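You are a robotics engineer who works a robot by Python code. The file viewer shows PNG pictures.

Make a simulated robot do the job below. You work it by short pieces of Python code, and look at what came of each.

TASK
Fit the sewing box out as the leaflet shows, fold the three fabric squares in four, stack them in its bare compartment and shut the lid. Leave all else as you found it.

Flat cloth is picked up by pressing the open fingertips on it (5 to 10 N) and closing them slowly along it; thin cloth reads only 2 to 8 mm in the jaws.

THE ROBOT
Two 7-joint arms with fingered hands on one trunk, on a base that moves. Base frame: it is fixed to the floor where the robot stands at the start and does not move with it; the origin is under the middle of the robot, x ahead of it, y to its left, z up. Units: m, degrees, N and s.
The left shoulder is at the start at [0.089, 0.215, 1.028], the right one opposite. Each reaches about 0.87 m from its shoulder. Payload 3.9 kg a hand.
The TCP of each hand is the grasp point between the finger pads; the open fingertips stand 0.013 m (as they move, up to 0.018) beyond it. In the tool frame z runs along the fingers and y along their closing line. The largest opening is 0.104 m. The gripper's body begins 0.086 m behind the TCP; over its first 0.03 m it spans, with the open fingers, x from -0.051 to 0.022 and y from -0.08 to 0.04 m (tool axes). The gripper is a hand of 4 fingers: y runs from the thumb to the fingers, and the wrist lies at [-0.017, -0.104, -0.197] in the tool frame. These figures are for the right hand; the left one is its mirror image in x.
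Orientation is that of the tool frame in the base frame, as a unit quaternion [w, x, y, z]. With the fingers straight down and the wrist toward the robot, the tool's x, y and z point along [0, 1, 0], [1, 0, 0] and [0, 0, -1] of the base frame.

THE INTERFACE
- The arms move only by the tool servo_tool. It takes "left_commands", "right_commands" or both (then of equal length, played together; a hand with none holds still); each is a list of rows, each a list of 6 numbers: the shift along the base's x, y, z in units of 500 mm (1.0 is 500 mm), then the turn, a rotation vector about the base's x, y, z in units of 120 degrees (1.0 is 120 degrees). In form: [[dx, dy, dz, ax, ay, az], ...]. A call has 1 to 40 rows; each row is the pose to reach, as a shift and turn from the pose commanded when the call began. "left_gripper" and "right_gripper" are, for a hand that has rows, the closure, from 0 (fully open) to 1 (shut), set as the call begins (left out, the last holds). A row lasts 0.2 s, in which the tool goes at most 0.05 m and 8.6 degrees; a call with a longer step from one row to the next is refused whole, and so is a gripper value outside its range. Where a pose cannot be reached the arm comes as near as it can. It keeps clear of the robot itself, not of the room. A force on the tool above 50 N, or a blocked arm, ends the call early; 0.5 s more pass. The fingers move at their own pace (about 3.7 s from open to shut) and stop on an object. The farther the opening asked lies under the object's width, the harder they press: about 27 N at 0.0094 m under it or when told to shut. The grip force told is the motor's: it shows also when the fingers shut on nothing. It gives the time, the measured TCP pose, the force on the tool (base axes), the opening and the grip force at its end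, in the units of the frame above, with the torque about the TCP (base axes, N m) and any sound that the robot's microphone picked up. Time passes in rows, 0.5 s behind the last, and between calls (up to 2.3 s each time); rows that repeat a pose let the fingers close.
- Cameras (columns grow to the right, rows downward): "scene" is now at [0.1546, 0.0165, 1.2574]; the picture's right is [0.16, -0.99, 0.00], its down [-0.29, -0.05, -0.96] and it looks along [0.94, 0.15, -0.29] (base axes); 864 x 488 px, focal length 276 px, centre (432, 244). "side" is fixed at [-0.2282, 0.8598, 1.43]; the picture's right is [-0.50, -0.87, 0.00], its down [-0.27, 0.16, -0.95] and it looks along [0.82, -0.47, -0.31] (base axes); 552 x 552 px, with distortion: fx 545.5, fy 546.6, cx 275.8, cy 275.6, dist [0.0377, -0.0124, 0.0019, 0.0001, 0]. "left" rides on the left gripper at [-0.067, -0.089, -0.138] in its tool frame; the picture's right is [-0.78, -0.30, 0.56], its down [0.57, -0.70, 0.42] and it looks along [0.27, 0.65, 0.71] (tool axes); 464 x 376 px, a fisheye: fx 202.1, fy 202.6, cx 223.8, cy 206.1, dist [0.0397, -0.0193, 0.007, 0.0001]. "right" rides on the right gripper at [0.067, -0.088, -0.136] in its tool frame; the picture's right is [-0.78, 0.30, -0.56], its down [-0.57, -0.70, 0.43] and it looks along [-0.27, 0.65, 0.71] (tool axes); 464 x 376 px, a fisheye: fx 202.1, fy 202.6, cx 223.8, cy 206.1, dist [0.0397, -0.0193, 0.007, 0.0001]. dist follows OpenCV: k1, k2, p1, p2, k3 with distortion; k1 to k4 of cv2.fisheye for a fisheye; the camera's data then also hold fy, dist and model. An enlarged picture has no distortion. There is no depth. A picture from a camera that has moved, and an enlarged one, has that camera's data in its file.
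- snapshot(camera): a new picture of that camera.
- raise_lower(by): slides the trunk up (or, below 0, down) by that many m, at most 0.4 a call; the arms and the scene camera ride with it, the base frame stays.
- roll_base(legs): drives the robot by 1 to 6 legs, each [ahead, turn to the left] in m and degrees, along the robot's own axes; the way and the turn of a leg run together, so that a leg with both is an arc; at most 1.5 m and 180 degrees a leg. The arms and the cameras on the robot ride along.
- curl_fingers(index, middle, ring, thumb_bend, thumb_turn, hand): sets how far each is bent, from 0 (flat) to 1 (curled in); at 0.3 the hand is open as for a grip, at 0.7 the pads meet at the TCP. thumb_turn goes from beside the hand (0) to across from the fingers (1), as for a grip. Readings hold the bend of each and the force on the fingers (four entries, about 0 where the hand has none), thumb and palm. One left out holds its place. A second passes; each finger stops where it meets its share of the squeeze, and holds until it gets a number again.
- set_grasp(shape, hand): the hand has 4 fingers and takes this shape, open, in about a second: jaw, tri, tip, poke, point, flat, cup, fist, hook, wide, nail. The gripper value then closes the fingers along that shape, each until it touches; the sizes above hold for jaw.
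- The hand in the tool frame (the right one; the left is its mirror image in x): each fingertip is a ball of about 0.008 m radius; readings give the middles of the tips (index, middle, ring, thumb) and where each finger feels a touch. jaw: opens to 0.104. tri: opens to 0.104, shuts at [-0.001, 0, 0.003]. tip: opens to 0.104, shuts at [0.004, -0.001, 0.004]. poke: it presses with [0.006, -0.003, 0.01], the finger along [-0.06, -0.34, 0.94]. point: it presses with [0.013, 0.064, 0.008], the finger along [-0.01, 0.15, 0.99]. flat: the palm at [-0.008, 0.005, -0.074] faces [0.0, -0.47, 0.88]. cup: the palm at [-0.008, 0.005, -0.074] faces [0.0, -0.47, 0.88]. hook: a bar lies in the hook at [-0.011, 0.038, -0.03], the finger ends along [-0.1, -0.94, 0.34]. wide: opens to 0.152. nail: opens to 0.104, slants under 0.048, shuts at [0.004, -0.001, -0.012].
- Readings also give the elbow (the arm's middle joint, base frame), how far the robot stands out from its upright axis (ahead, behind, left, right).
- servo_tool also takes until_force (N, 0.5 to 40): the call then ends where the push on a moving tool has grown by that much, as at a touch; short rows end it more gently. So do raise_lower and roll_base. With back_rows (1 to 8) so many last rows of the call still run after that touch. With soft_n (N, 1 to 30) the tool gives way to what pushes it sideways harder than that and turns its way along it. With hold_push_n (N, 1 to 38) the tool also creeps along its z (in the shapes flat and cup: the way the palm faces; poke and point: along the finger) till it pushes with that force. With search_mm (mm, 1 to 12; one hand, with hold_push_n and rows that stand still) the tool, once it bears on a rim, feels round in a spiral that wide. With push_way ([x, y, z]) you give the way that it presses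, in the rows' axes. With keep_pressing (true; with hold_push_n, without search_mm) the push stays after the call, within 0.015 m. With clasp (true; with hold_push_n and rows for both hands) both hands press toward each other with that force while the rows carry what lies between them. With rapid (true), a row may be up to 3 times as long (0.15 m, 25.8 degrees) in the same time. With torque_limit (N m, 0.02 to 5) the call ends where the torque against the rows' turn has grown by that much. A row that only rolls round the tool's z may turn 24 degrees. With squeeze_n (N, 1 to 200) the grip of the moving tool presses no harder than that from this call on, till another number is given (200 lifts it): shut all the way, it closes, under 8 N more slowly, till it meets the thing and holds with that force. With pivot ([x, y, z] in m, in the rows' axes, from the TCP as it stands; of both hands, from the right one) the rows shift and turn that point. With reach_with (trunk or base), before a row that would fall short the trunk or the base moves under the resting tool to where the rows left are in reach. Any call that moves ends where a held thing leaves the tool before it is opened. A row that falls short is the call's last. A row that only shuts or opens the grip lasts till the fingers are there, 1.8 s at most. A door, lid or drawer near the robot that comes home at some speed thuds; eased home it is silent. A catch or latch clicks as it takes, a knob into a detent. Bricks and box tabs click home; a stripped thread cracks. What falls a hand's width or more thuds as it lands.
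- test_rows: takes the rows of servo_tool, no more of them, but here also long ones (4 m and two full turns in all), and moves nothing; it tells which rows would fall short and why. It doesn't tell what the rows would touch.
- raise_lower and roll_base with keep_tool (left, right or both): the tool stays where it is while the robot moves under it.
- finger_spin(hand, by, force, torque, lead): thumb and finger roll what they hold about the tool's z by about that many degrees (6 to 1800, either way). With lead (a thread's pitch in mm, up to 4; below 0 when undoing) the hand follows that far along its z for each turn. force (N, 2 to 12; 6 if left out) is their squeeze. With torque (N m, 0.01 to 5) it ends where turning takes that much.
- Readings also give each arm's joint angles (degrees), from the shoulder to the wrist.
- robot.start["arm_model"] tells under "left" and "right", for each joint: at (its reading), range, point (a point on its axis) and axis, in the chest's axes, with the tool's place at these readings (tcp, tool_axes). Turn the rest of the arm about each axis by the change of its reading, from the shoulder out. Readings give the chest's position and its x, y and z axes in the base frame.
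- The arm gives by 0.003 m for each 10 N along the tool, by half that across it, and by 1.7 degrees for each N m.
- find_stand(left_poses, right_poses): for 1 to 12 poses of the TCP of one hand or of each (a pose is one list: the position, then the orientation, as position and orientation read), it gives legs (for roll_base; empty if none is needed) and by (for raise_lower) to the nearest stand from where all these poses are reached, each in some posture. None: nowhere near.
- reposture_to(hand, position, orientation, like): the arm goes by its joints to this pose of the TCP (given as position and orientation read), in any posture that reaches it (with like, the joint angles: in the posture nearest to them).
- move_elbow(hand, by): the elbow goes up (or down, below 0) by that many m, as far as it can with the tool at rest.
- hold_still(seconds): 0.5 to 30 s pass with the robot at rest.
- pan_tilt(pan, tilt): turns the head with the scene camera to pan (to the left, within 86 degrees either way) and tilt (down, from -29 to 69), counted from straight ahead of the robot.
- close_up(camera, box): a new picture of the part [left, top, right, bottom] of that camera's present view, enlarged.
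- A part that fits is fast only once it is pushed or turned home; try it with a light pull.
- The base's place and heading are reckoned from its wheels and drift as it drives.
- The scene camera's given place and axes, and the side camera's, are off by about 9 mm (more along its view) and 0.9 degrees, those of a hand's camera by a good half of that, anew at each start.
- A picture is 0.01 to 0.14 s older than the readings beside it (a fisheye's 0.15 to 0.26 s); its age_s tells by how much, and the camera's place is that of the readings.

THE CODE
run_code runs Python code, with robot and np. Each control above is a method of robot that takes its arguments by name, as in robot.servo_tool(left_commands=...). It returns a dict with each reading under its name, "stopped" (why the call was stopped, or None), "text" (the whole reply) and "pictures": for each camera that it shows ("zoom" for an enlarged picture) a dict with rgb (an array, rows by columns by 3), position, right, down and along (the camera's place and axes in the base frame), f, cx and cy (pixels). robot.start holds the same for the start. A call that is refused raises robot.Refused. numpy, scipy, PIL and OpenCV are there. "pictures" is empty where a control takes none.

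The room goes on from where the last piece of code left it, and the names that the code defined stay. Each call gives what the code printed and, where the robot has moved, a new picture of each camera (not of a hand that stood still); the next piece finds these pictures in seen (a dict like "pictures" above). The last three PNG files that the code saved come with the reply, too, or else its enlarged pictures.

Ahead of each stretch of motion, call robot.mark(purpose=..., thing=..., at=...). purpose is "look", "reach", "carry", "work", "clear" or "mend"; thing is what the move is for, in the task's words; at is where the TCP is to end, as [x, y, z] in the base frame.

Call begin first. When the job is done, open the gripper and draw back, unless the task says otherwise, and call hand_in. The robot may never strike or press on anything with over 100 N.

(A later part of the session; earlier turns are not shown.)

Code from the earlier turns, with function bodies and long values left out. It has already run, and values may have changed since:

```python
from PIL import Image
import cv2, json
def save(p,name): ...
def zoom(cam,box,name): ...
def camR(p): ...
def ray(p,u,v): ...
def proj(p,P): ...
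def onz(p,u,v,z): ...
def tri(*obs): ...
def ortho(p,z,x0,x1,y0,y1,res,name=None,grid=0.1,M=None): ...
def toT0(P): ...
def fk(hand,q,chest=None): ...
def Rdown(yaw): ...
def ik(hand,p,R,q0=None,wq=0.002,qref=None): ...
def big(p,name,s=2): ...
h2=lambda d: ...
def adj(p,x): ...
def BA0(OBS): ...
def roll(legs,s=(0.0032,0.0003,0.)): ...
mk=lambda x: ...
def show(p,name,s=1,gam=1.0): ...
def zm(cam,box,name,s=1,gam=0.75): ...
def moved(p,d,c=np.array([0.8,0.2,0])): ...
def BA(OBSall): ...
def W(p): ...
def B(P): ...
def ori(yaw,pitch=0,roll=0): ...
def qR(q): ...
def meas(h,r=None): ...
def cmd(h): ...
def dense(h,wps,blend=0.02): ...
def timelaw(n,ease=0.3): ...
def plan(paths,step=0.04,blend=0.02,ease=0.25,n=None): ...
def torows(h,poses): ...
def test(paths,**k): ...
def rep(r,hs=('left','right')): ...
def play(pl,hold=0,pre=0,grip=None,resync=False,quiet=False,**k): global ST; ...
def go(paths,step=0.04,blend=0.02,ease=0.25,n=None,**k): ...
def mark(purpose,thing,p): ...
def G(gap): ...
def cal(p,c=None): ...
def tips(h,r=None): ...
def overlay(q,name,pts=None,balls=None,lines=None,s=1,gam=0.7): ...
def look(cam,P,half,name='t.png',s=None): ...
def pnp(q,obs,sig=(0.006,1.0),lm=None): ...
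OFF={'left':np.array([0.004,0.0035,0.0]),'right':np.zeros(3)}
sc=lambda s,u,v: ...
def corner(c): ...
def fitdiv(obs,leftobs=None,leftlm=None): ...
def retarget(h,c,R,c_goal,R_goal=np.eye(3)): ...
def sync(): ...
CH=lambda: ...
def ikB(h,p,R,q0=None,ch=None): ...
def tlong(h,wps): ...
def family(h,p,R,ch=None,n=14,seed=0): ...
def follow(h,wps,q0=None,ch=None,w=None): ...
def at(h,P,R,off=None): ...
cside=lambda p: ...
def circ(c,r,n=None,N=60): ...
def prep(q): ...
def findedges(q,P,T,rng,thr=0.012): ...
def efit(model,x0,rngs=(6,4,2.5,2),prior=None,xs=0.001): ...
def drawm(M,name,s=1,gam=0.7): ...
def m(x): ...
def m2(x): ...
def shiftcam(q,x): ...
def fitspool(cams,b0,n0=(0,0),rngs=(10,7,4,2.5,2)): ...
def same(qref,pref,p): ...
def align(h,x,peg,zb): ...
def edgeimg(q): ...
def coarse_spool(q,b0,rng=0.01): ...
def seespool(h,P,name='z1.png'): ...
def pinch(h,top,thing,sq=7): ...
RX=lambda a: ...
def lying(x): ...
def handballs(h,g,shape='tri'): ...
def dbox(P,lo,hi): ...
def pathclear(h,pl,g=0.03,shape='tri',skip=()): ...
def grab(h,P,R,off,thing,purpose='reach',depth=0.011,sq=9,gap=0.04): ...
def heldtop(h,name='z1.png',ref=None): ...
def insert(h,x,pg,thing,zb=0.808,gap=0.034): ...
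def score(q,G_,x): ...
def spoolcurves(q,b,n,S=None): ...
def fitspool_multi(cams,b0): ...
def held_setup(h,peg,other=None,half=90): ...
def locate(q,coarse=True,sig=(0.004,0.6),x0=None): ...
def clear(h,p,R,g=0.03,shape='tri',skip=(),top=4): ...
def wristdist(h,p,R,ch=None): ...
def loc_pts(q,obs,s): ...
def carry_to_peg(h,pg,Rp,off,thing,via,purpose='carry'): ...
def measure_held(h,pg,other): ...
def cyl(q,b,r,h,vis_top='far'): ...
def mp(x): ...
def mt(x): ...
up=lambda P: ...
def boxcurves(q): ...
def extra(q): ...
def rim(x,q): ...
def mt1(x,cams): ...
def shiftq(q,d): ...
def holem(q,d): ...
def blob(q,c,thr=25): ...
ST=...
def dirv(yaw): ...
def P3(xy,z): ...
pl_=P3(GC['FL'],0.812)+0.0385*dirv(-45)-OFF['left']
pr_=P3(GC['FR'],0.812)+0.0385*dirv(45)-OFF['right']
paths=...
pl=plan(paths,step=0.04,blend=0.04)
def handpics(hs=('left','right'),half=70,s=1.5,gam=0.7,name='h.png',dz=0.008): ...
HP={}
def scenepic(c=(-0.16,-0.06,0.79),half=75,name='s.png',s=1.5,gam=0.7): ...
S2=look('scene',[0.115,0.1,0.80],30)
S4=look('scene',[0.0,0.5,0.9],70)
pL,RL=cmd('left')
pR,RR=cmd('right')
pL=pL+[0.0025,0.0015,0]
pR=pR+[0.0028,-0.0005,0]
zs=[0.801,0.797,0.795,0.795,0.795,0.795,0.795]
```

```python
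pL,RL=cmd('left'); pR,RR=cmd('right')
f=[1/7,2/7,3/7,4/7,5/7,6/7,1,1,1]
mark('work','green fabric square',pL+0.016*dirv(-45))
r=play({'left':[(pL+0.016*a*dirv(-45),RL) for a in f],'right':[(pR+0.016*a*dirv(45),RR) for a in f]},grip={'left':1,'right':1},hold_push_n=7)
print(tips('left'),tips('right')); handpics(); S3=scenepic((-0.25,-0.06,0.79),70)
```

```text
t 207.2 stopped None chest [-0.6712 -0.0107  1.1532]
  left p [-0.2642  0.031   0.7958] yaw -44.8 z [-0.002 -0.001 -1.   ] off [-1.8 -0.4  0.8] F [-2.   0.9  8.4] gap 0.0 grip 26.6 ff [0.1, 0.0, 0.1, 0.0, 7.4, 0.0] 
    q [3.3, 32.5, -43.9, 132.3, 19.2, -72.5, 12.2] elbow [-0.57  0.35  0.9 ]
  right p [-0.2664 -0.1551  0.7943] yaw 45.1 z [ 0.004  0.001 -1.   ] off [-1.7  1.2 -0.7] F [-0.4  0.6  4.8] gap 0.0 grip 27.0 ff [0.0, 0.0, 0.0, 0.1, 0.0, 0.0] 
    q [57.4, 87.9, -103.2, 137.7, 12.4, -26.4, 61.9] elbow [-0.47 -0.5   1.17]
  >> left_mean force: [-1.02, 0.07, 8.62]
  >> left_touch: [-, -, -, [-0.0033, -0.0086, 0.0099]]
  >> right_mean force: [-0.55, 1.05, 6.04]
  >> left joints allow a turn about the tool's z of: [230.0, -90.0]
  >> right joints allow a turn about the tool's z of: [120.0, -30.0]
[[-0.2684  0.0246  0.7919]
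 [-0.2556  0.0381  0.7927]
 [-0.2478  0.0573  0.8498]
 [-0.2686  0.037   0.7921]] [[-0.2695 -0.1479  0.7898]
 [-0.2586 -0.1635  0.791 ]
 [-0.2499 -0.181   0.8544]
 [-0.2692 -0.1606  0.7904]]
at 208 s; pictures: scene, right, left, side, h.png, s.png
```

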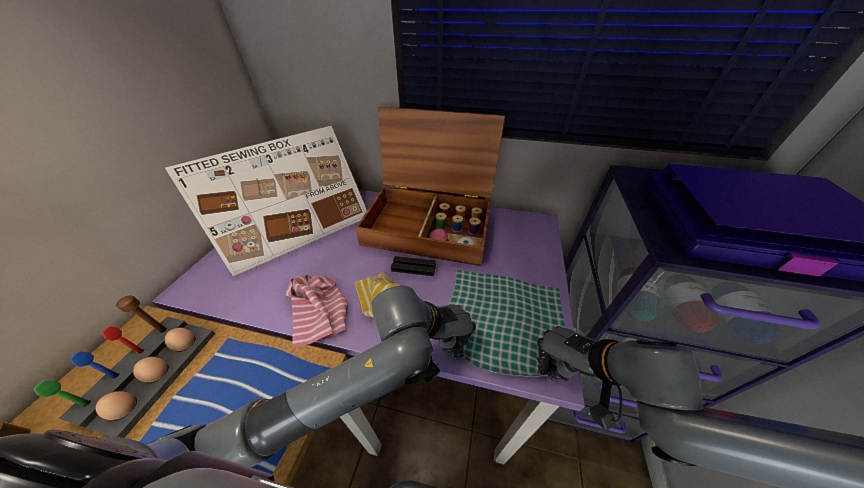

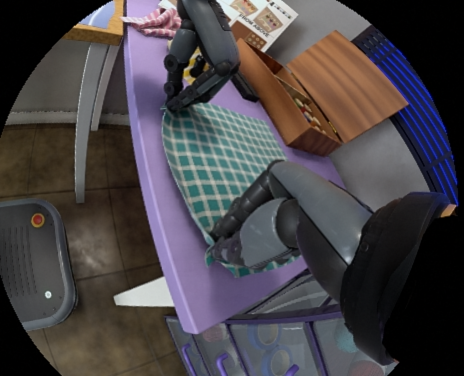

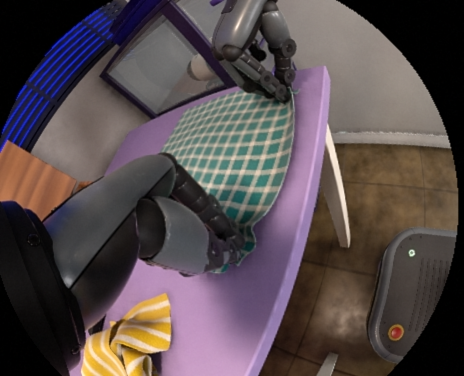

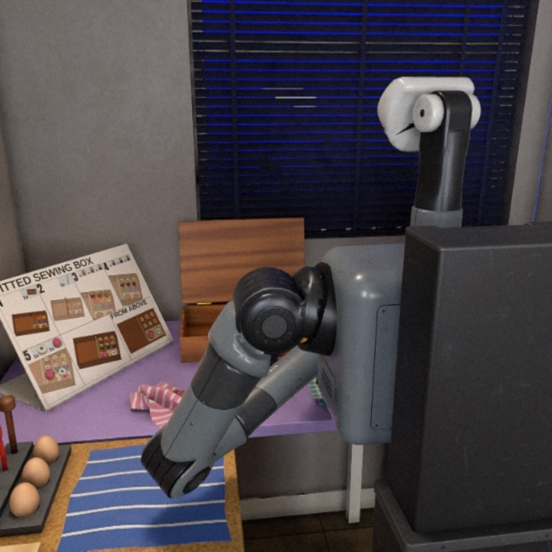

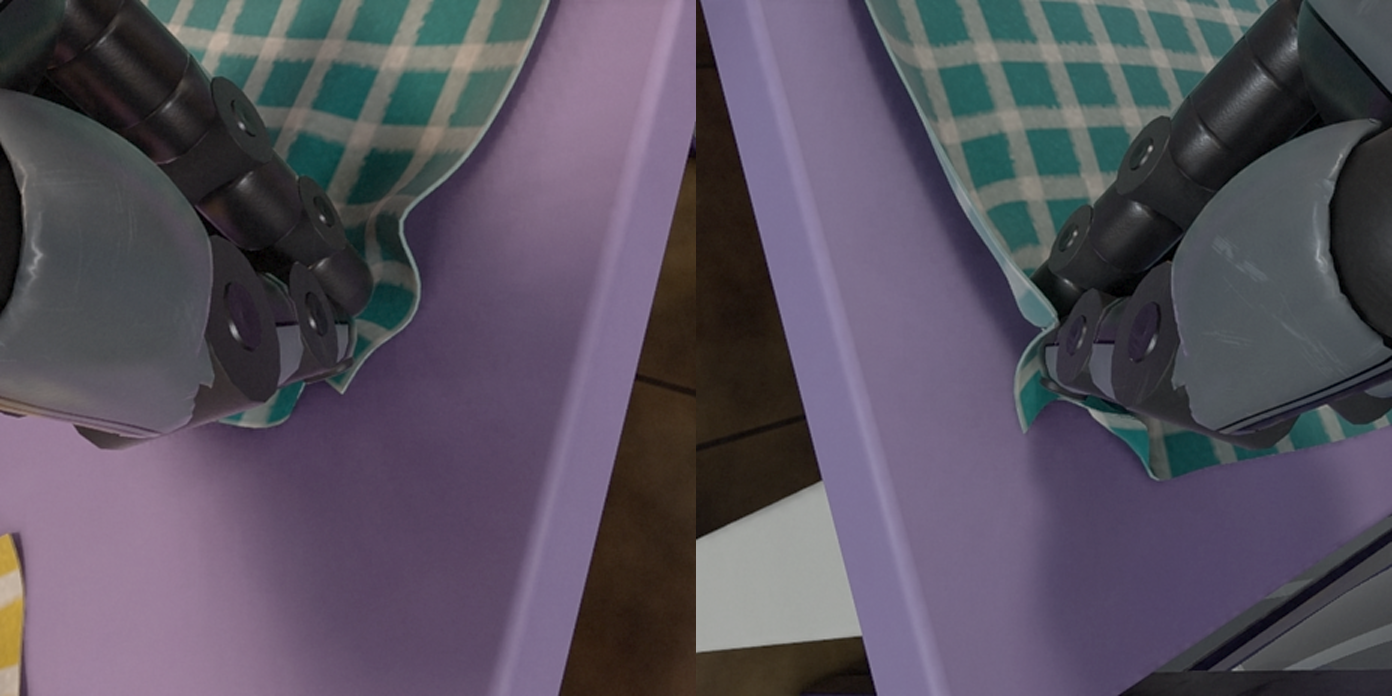

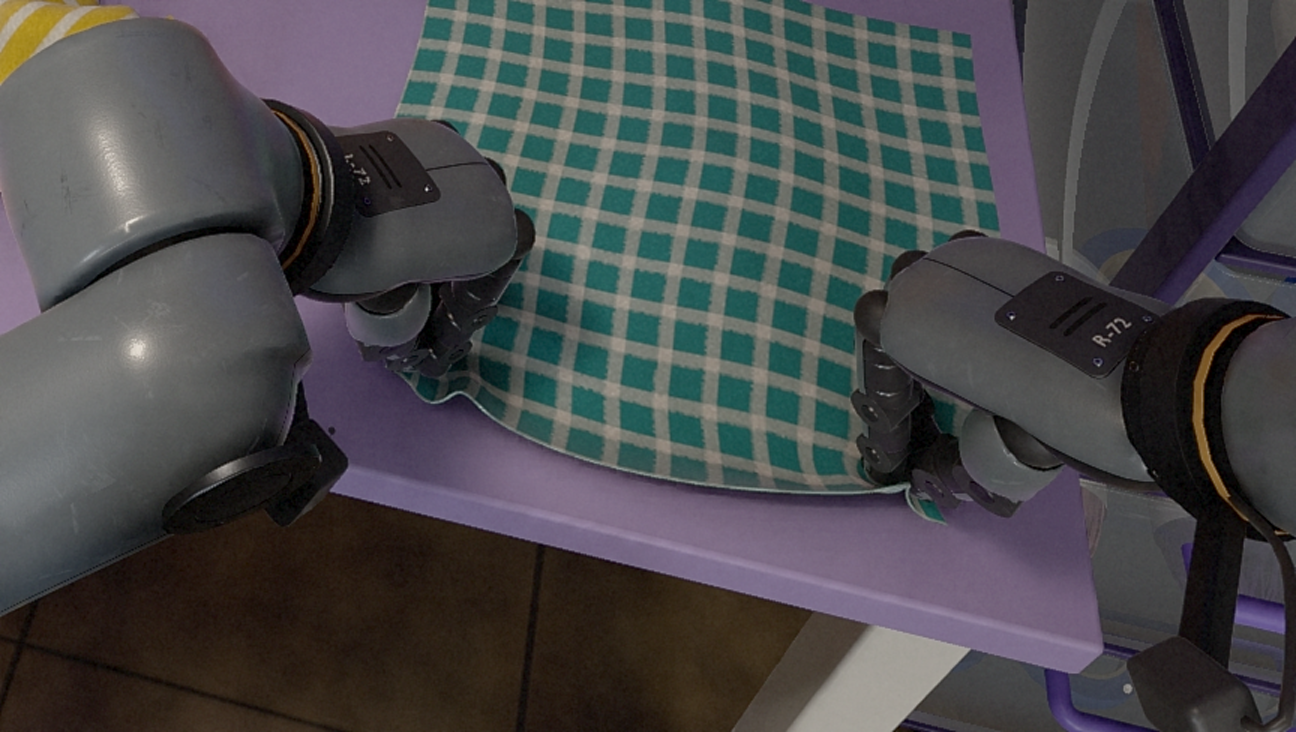

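```python
pL,RL=cmd('left'); pR,RR=cmd('right'); print(pL,pR)
mark('work','green fabric square',[-0.06,pL[1],0.805])
arc=[(0.002,0.815),(0.018,0.845),(0.045,0.868)]
r=go({'left':[(np.array([pL[0]+du,pL[1],z]),RL) for du,z in arc],'right':[(np.array([pR[0]+du,pR[1],z]),RR) for du,z in arc]},step=0.018)
handpics(half=90); S3=scenepic((-0.2,-0.06,0.81),70)
```

```text
[-0.2625  0.0315  0.795 ] [-0.2647 -0.1563  0.795 ]
t 209.5 stopped None chest [-0.6695 -0.0109  1.1533]
  left p [-0.2187  0.0311  0.8648] yaw -44.8 z [-0.004 -0.001 -1.   ] off [-1.3 -0.4 -3.2] F [-0.1 -0.5  0. ] gap 0.0 grip 3.3 ff [0.0, 0.0, 0.0, 0.0, 0.1, 0.0] 
    q [15.0, 30.1, -37.1, 131.9, 29.6, -82.9, 13.0] elbow [-0.5   0.34  0.91]
  right p [-0.2205 -0.1567  0.8654] yaw 45.1 z [ 0.  0. -1.] off [-0.8 -0.5 -2.6] F [-0.2  0.2 -0.1] gap 0.0 grip 26.4 ff [0.0, 0.1, 0.0, 0.0, 0.1, 0.0] 
    q [74.9, 91.8, -103.7, 140.6, 42.1, -28.2, 45.3] elbow [-0.47 -0.5   1.21]
  >> left joints allow a turn about the tool's z of: [220.0, -80.0]
  >> right joints allow a turn about the tool's z of: [120.0, -10.0]
at 210 s; pictures: scene, right, left, side, h.png, s.png
```

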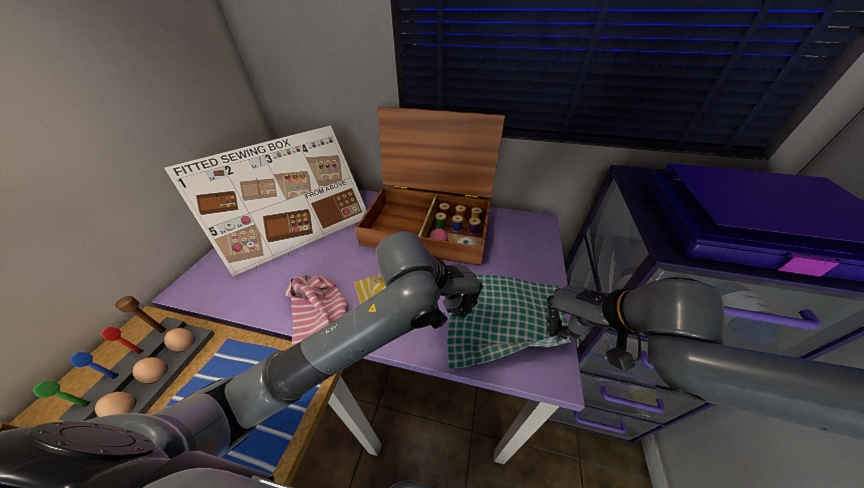

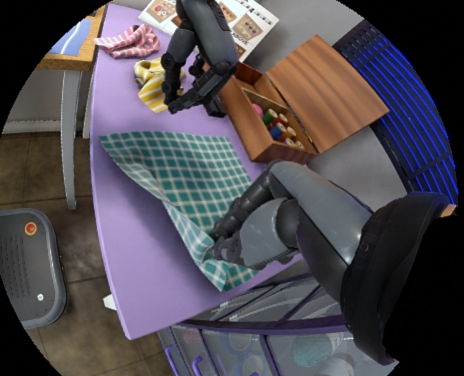

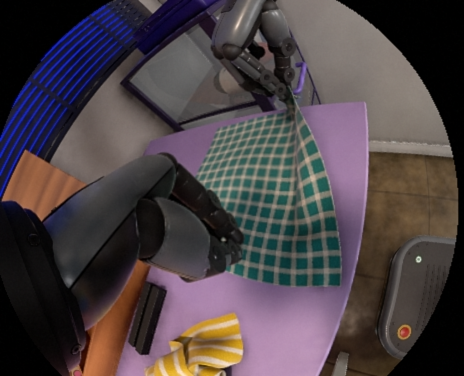

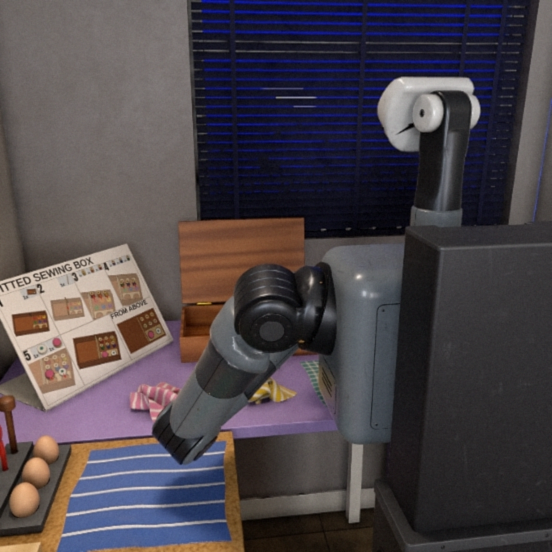

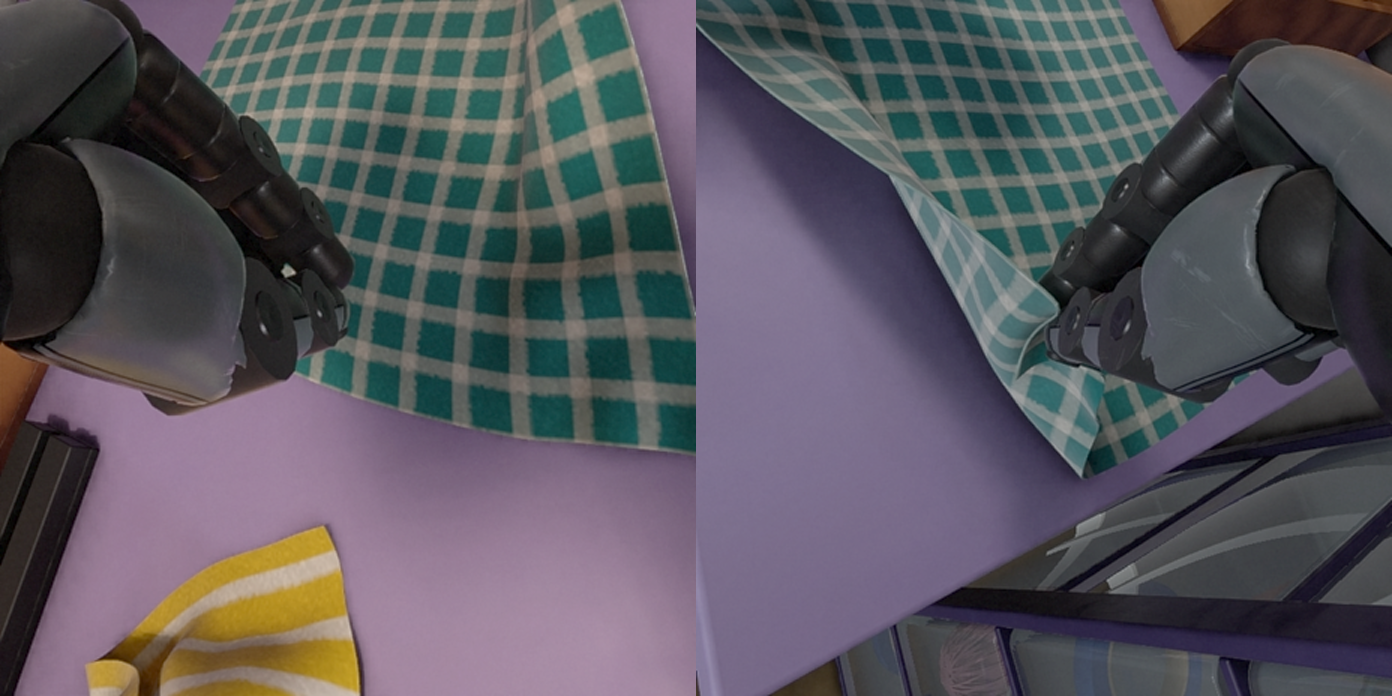

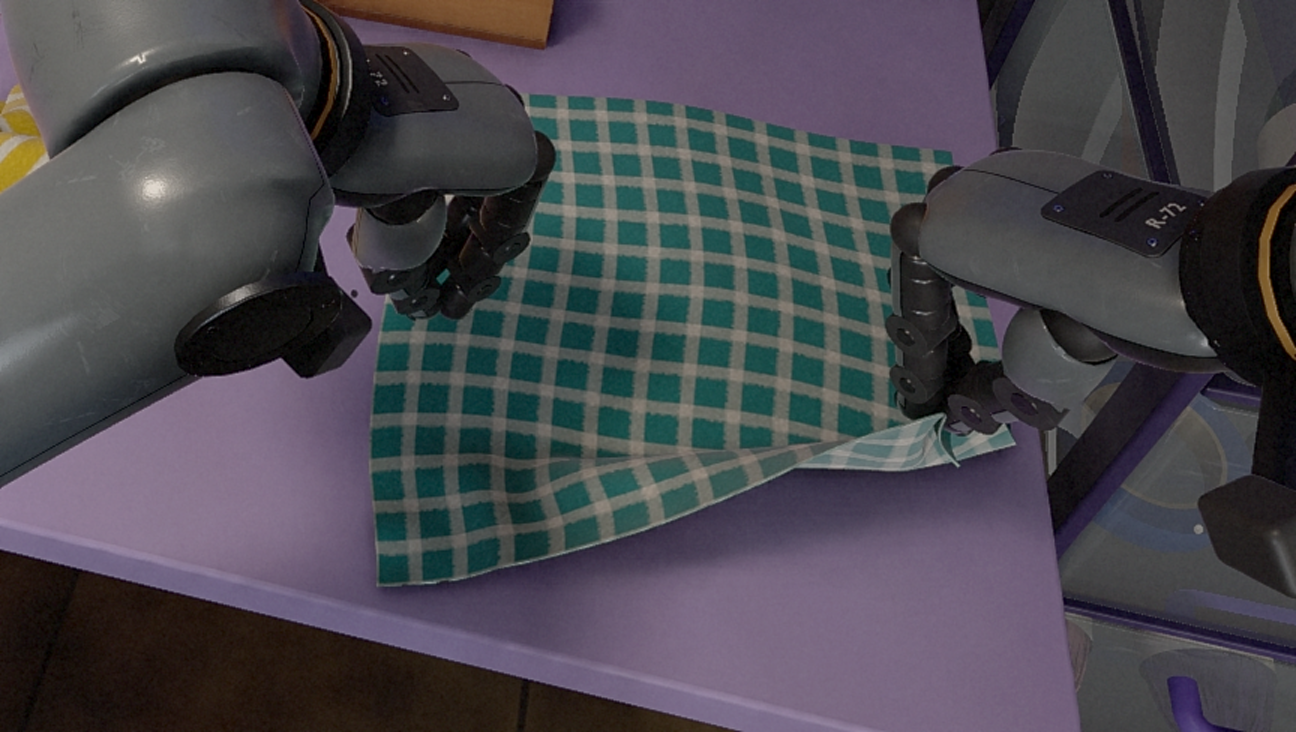

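```python
q=cal(S3)
ortho(q,0.781,-0.34,0.02,-0.26,0.12,0.0005,'g.png',grid=0.05)
c=onz(q,*sc(1.5,378,586),0.781); print('FL',c, 'left edge',onz(q,*sc(1.5,372,450),0.781),'near edge',onz(q,*sc(1.5,470,578),0.783))
z=look('left',c+[0.02,-0.02,0],60); show(z,'t.png',2,0.7); ZL=z
z=look('right',c+[0.02,-0.04,0],45); show(z,'c1.png',2,0.7); ZR=z
print(ST['left_bend'],ST['right_bend'],ST['left_fingertips'],ST['right_fingertips'])
```

```text
FL [-0.3033  0.0343  0.781 ] left edge [-0.2483  0.0476  0.781 ] near edge [-0.2927 -0.0005  0.783 ]
[0.7, 0.72, 0.99, 0.7, 1.0] [0.69, 0.73, 1.0, 0.7, 1.0] [[-0.0071, 0.006, 0.0033], [0.0109, 0.0003, 0.0022], [0.0302, -0.007, -0.0602], [0.0004, -0.0048, 0.0023]] [[0.0073, 0.0029, 0.0045], [-0.011, -0.0017, 0.0016], [-0.03, -0.0041, -0.0642], [-0.0019, -0.0059, 0.0039]]
at 210 s; pictures: g.png, t.png, c1.png
```

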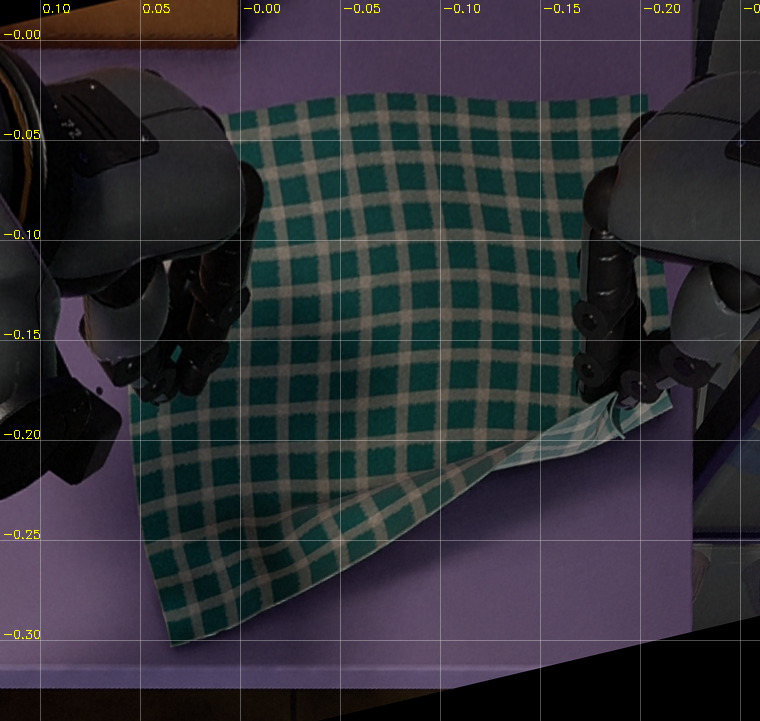

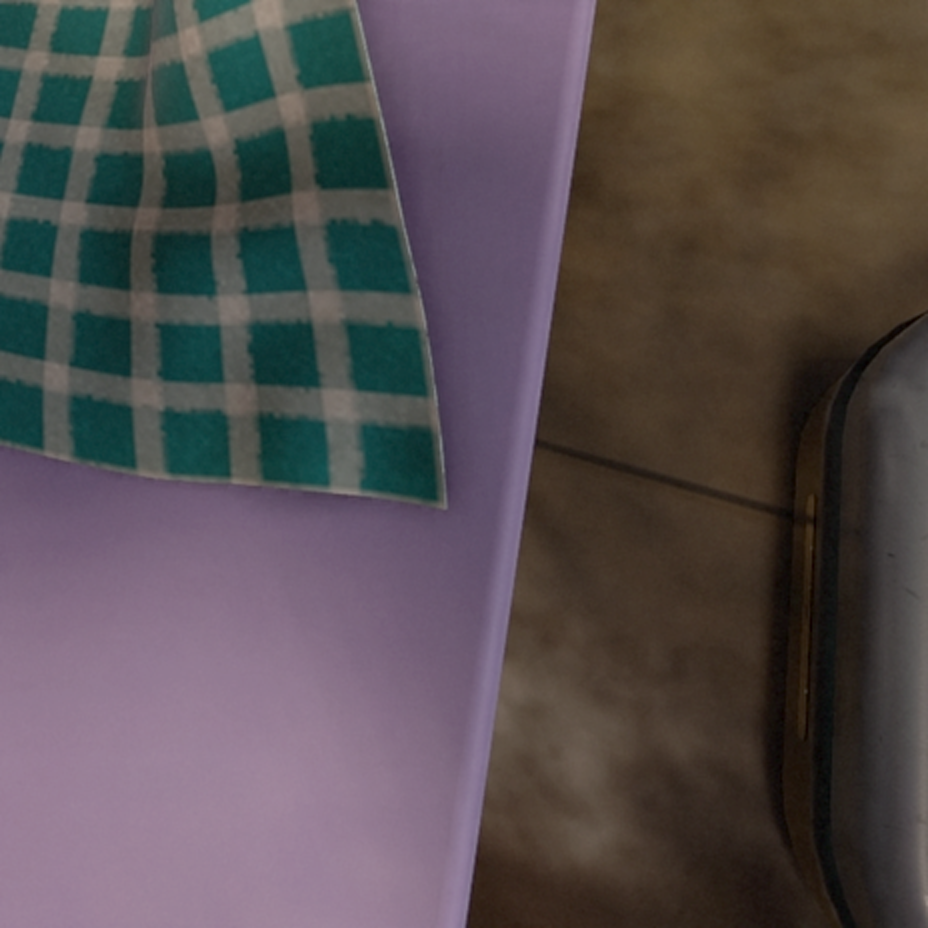

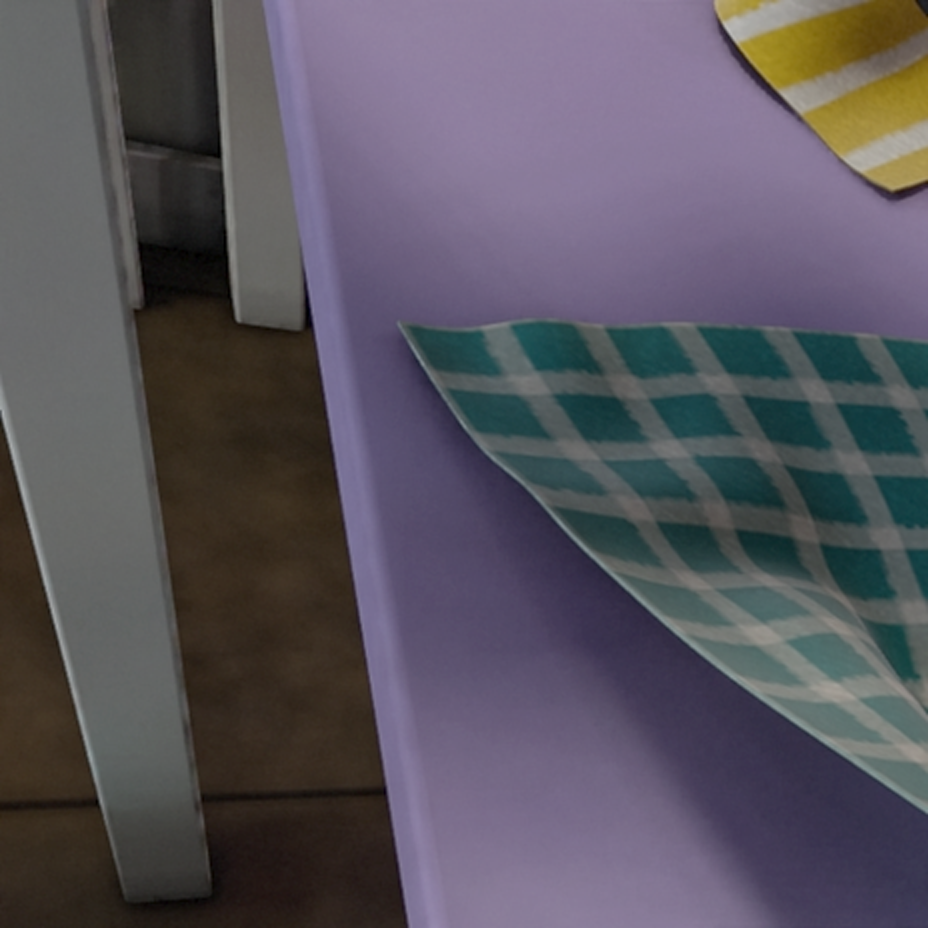

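```python
yaw=-30; R=ori(yaw,-1)
t=P3(c,0.795)+0.052*dirv(yaw)-OFF['left']*[1,1,0]
mark('mend','green fabric square',t)
r=go({'left':[(t+[0.005,0.005,0.04],R),(t+[0,0,0.012],R),(t+[0,0,0.004],R)]},step=0.012,grip={'left':G(0.052)},quiet=True)
r=play({'left':[(t+[0,0,0.001],R)]*4},hold_push_n=7)
handpics(('left',),name='t.png',s=2); print(tips('left'))
p=cmd('left')[0]
f=np.r_[np.linspace(0.1,1,10),1,1]
r=play({'left':[(p+0.010*a*dirv(yaw),R) for a in f]},grip={'left':1},hold_push_n=7)
print(ST['left_bend'],ST['left_fingertips']); handpics(('left',),s=2); S3=scenepic((-0.25,-0.06,0.79),70)
```

```text
t 214.0 stopped None chest [-0.6705 -0.0107  1.1533]
  left p [-0.262   0.0039  0.7946] yaw -30.0 z [-0.009 -0.002 -1.   ] off [-0.7 -0.4 -1.4] F [-0.4 -0.5  7.8] gap 0.0526 grip 0.0 ff [0.0, 0.0, 0.1, 0.0, 0.0, 0.0] 
    q [5.0, 26.4, -51.0, 128.9, 3.2, -77.4, 30.0] elbow [-0.56  0.32  0.89]
  >> left_mean force: [-0.24, 0.19, 8.82]
  >> right_mean force: [-0.13, 0.29, -0.14]
  >> left joints allow a turn about the tool's z of: [210.0, -70.0]
[[-0.2377 -0.0217  0.7908]
 [-0.2274 -0.0035  0.7906]
 [-0.2524  0.0334  0.848 ]
 [-0.2924  0.0217  0.7922]]
t 219.8 stopped None chest [-0.6704 -0.0108  1.1533]
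  left p [-0.254  -0.0011  0.7947] yaw -30.0 z [-0.015  0.002 -1.   ] off [-1.4 -0.3 -1.3] F [-1.4 -0.7  6.2] gap 0.0 grip 27.0 ff [0.1, 0.1, 0.2, 0.1, 0.0, 0.1] 
    q [6.7, 25.1, -50.7, 127.2, 4.2, -78.2, 29.9] elbow [-0.55  0.32  0.89]
  >> left_mean force: [-1.44, 0.15, 6.33]
  >> right_mean force: [-0.25, 0.55, -0.2]
  >> left joints allow a turn about the tool's z of: [210.0, -70.0]
[0.7, 0.71, 1.0, 0.7, 1.0] [[-0.0066, 0.0072, 0.004], [0.0107, 0.0037, 0.004], [0.0293, -0.0039, -0.0635], [-0.0004, -0.0052, 0.0022]]
at 220 s; pictures: scene, left, side, t.png, h.png, s.png
```

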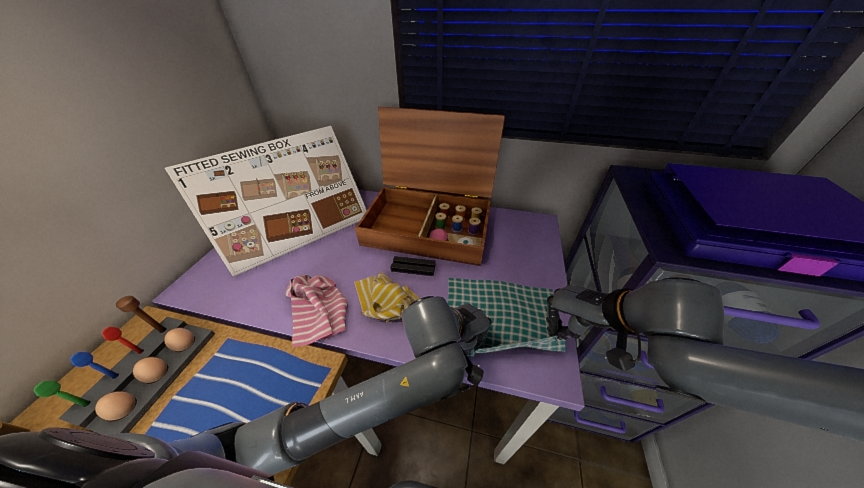

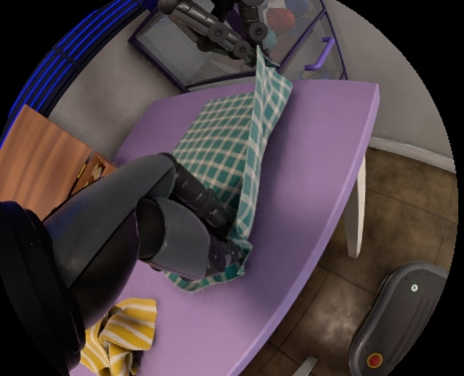

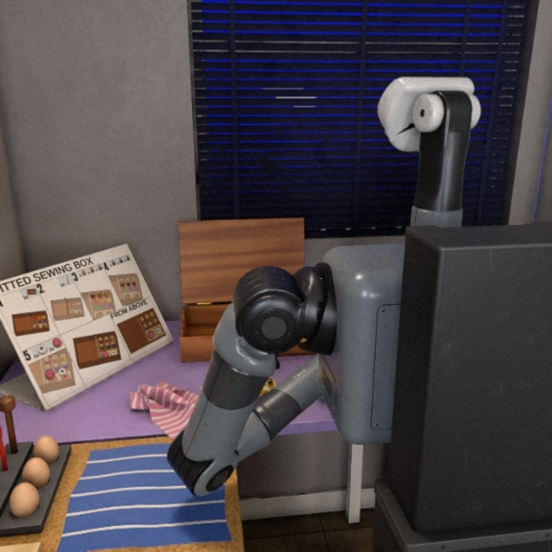

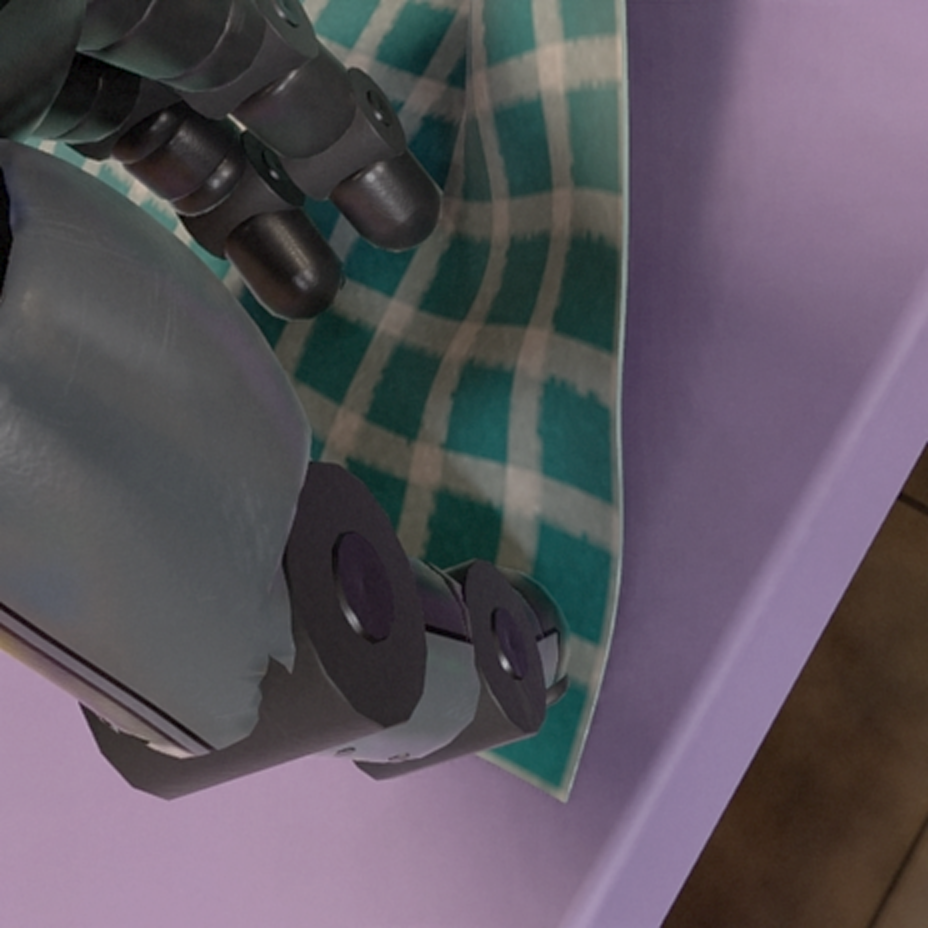

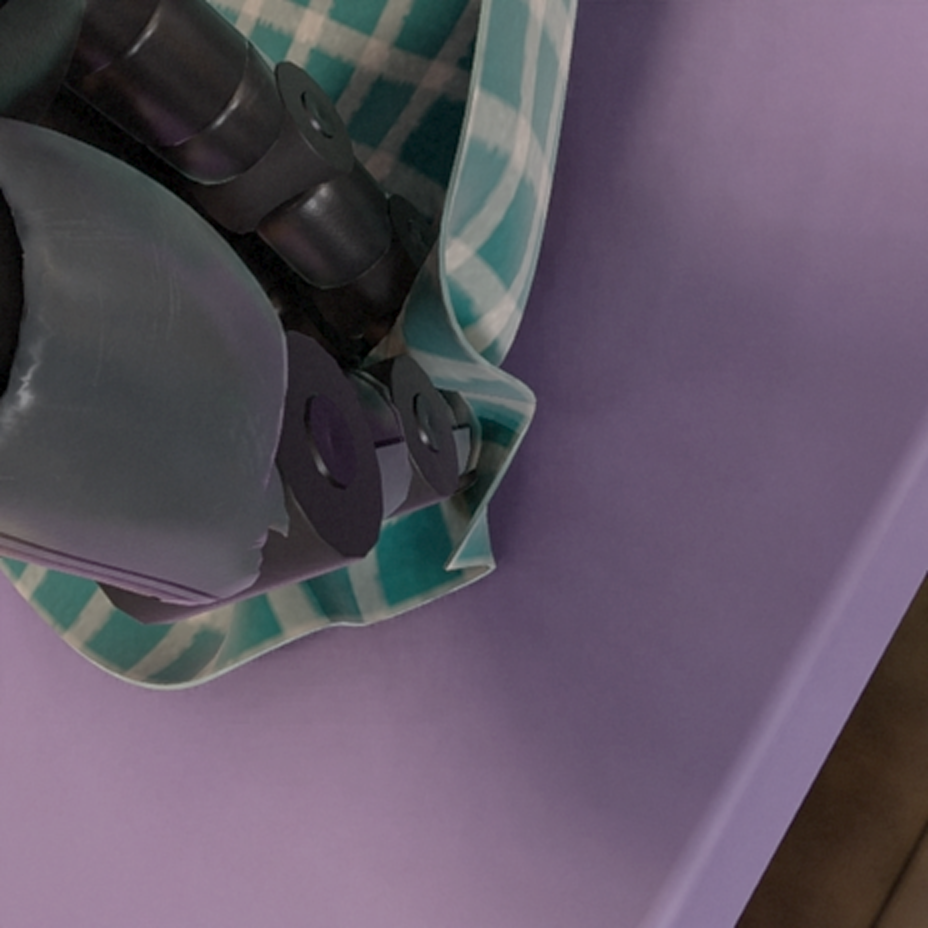

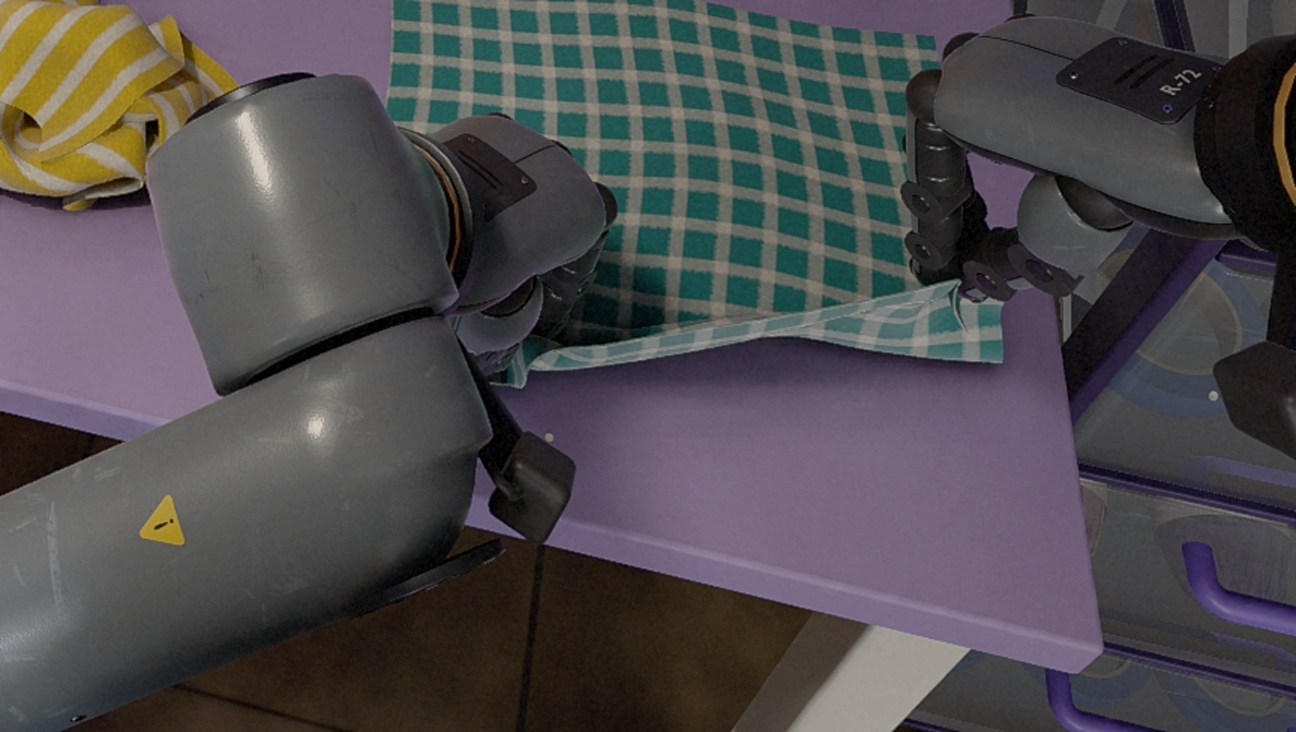

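```python
pL,RL=cmd('left'); pR,RR=cmd('right')
mark('work','green fabric square',[-0.08,0.01,0.805])
r=go({'left':[(pL+[0.004,0.003,0.025],RL),(np.array([-0.228,0.011,0.85]),ori(-38)),(np.array([-0.2,0.014,0.868]),ori(-45))],'right':[(np.array([-0.195,-0.158,0.874]),RR)]},step=0.018)
handpics(half=90); S3=scenepic((-0.14,-0.06,0.81),70)
ortho(cal(S3),0.781,-0.34,0.02,-0.26,0.12,0.0005,'g.png',grid=0.05);
```

```text
t 221.9 stopped None chest [-0.6696 -0.0108  1.153 ]
  left p [-0.2013  0.0142  0.8635] yaw -45.0 z [ 0.003 -0.005 -1.   ] off [-1.3  0.2 -4.5] F [-0.2 -0.8 -0.1] gap 0.0 grip 26.9 ff [0.1, 0.0, 0.1, 0.1, 0.1, 0.0] 
    q [18.4, 27.7, -38.5, 127.6, 29.1, -82.0, 13.4] elbow [-0.49  0.33  0.91]
  right p [-0.196  -0.1576  0.8716] yaw 45.1 z [ 0.002 -0.002 -1.   ] off [-1.   0.4 -2.4] F [-0.2  0.3 -0.2] gap 0.0 grip 26.8 ff [0.0, 0.1, 0.0, 0.0, 0.0, 0.0] 
    q [77.9, 89.5, -103.2, 137.0, 49.1, -28.0, 41.2] elbow [-0.46 -0.49  1.22]
  >> left joints allow a turn about the tool's z of: [210.0, -80.0]
  >> right joints allow a turn about the tool's z of: [130.0, -10.0]
at 222 s; pictures: scene, right, left, side, h.png, s.png, g.png
```

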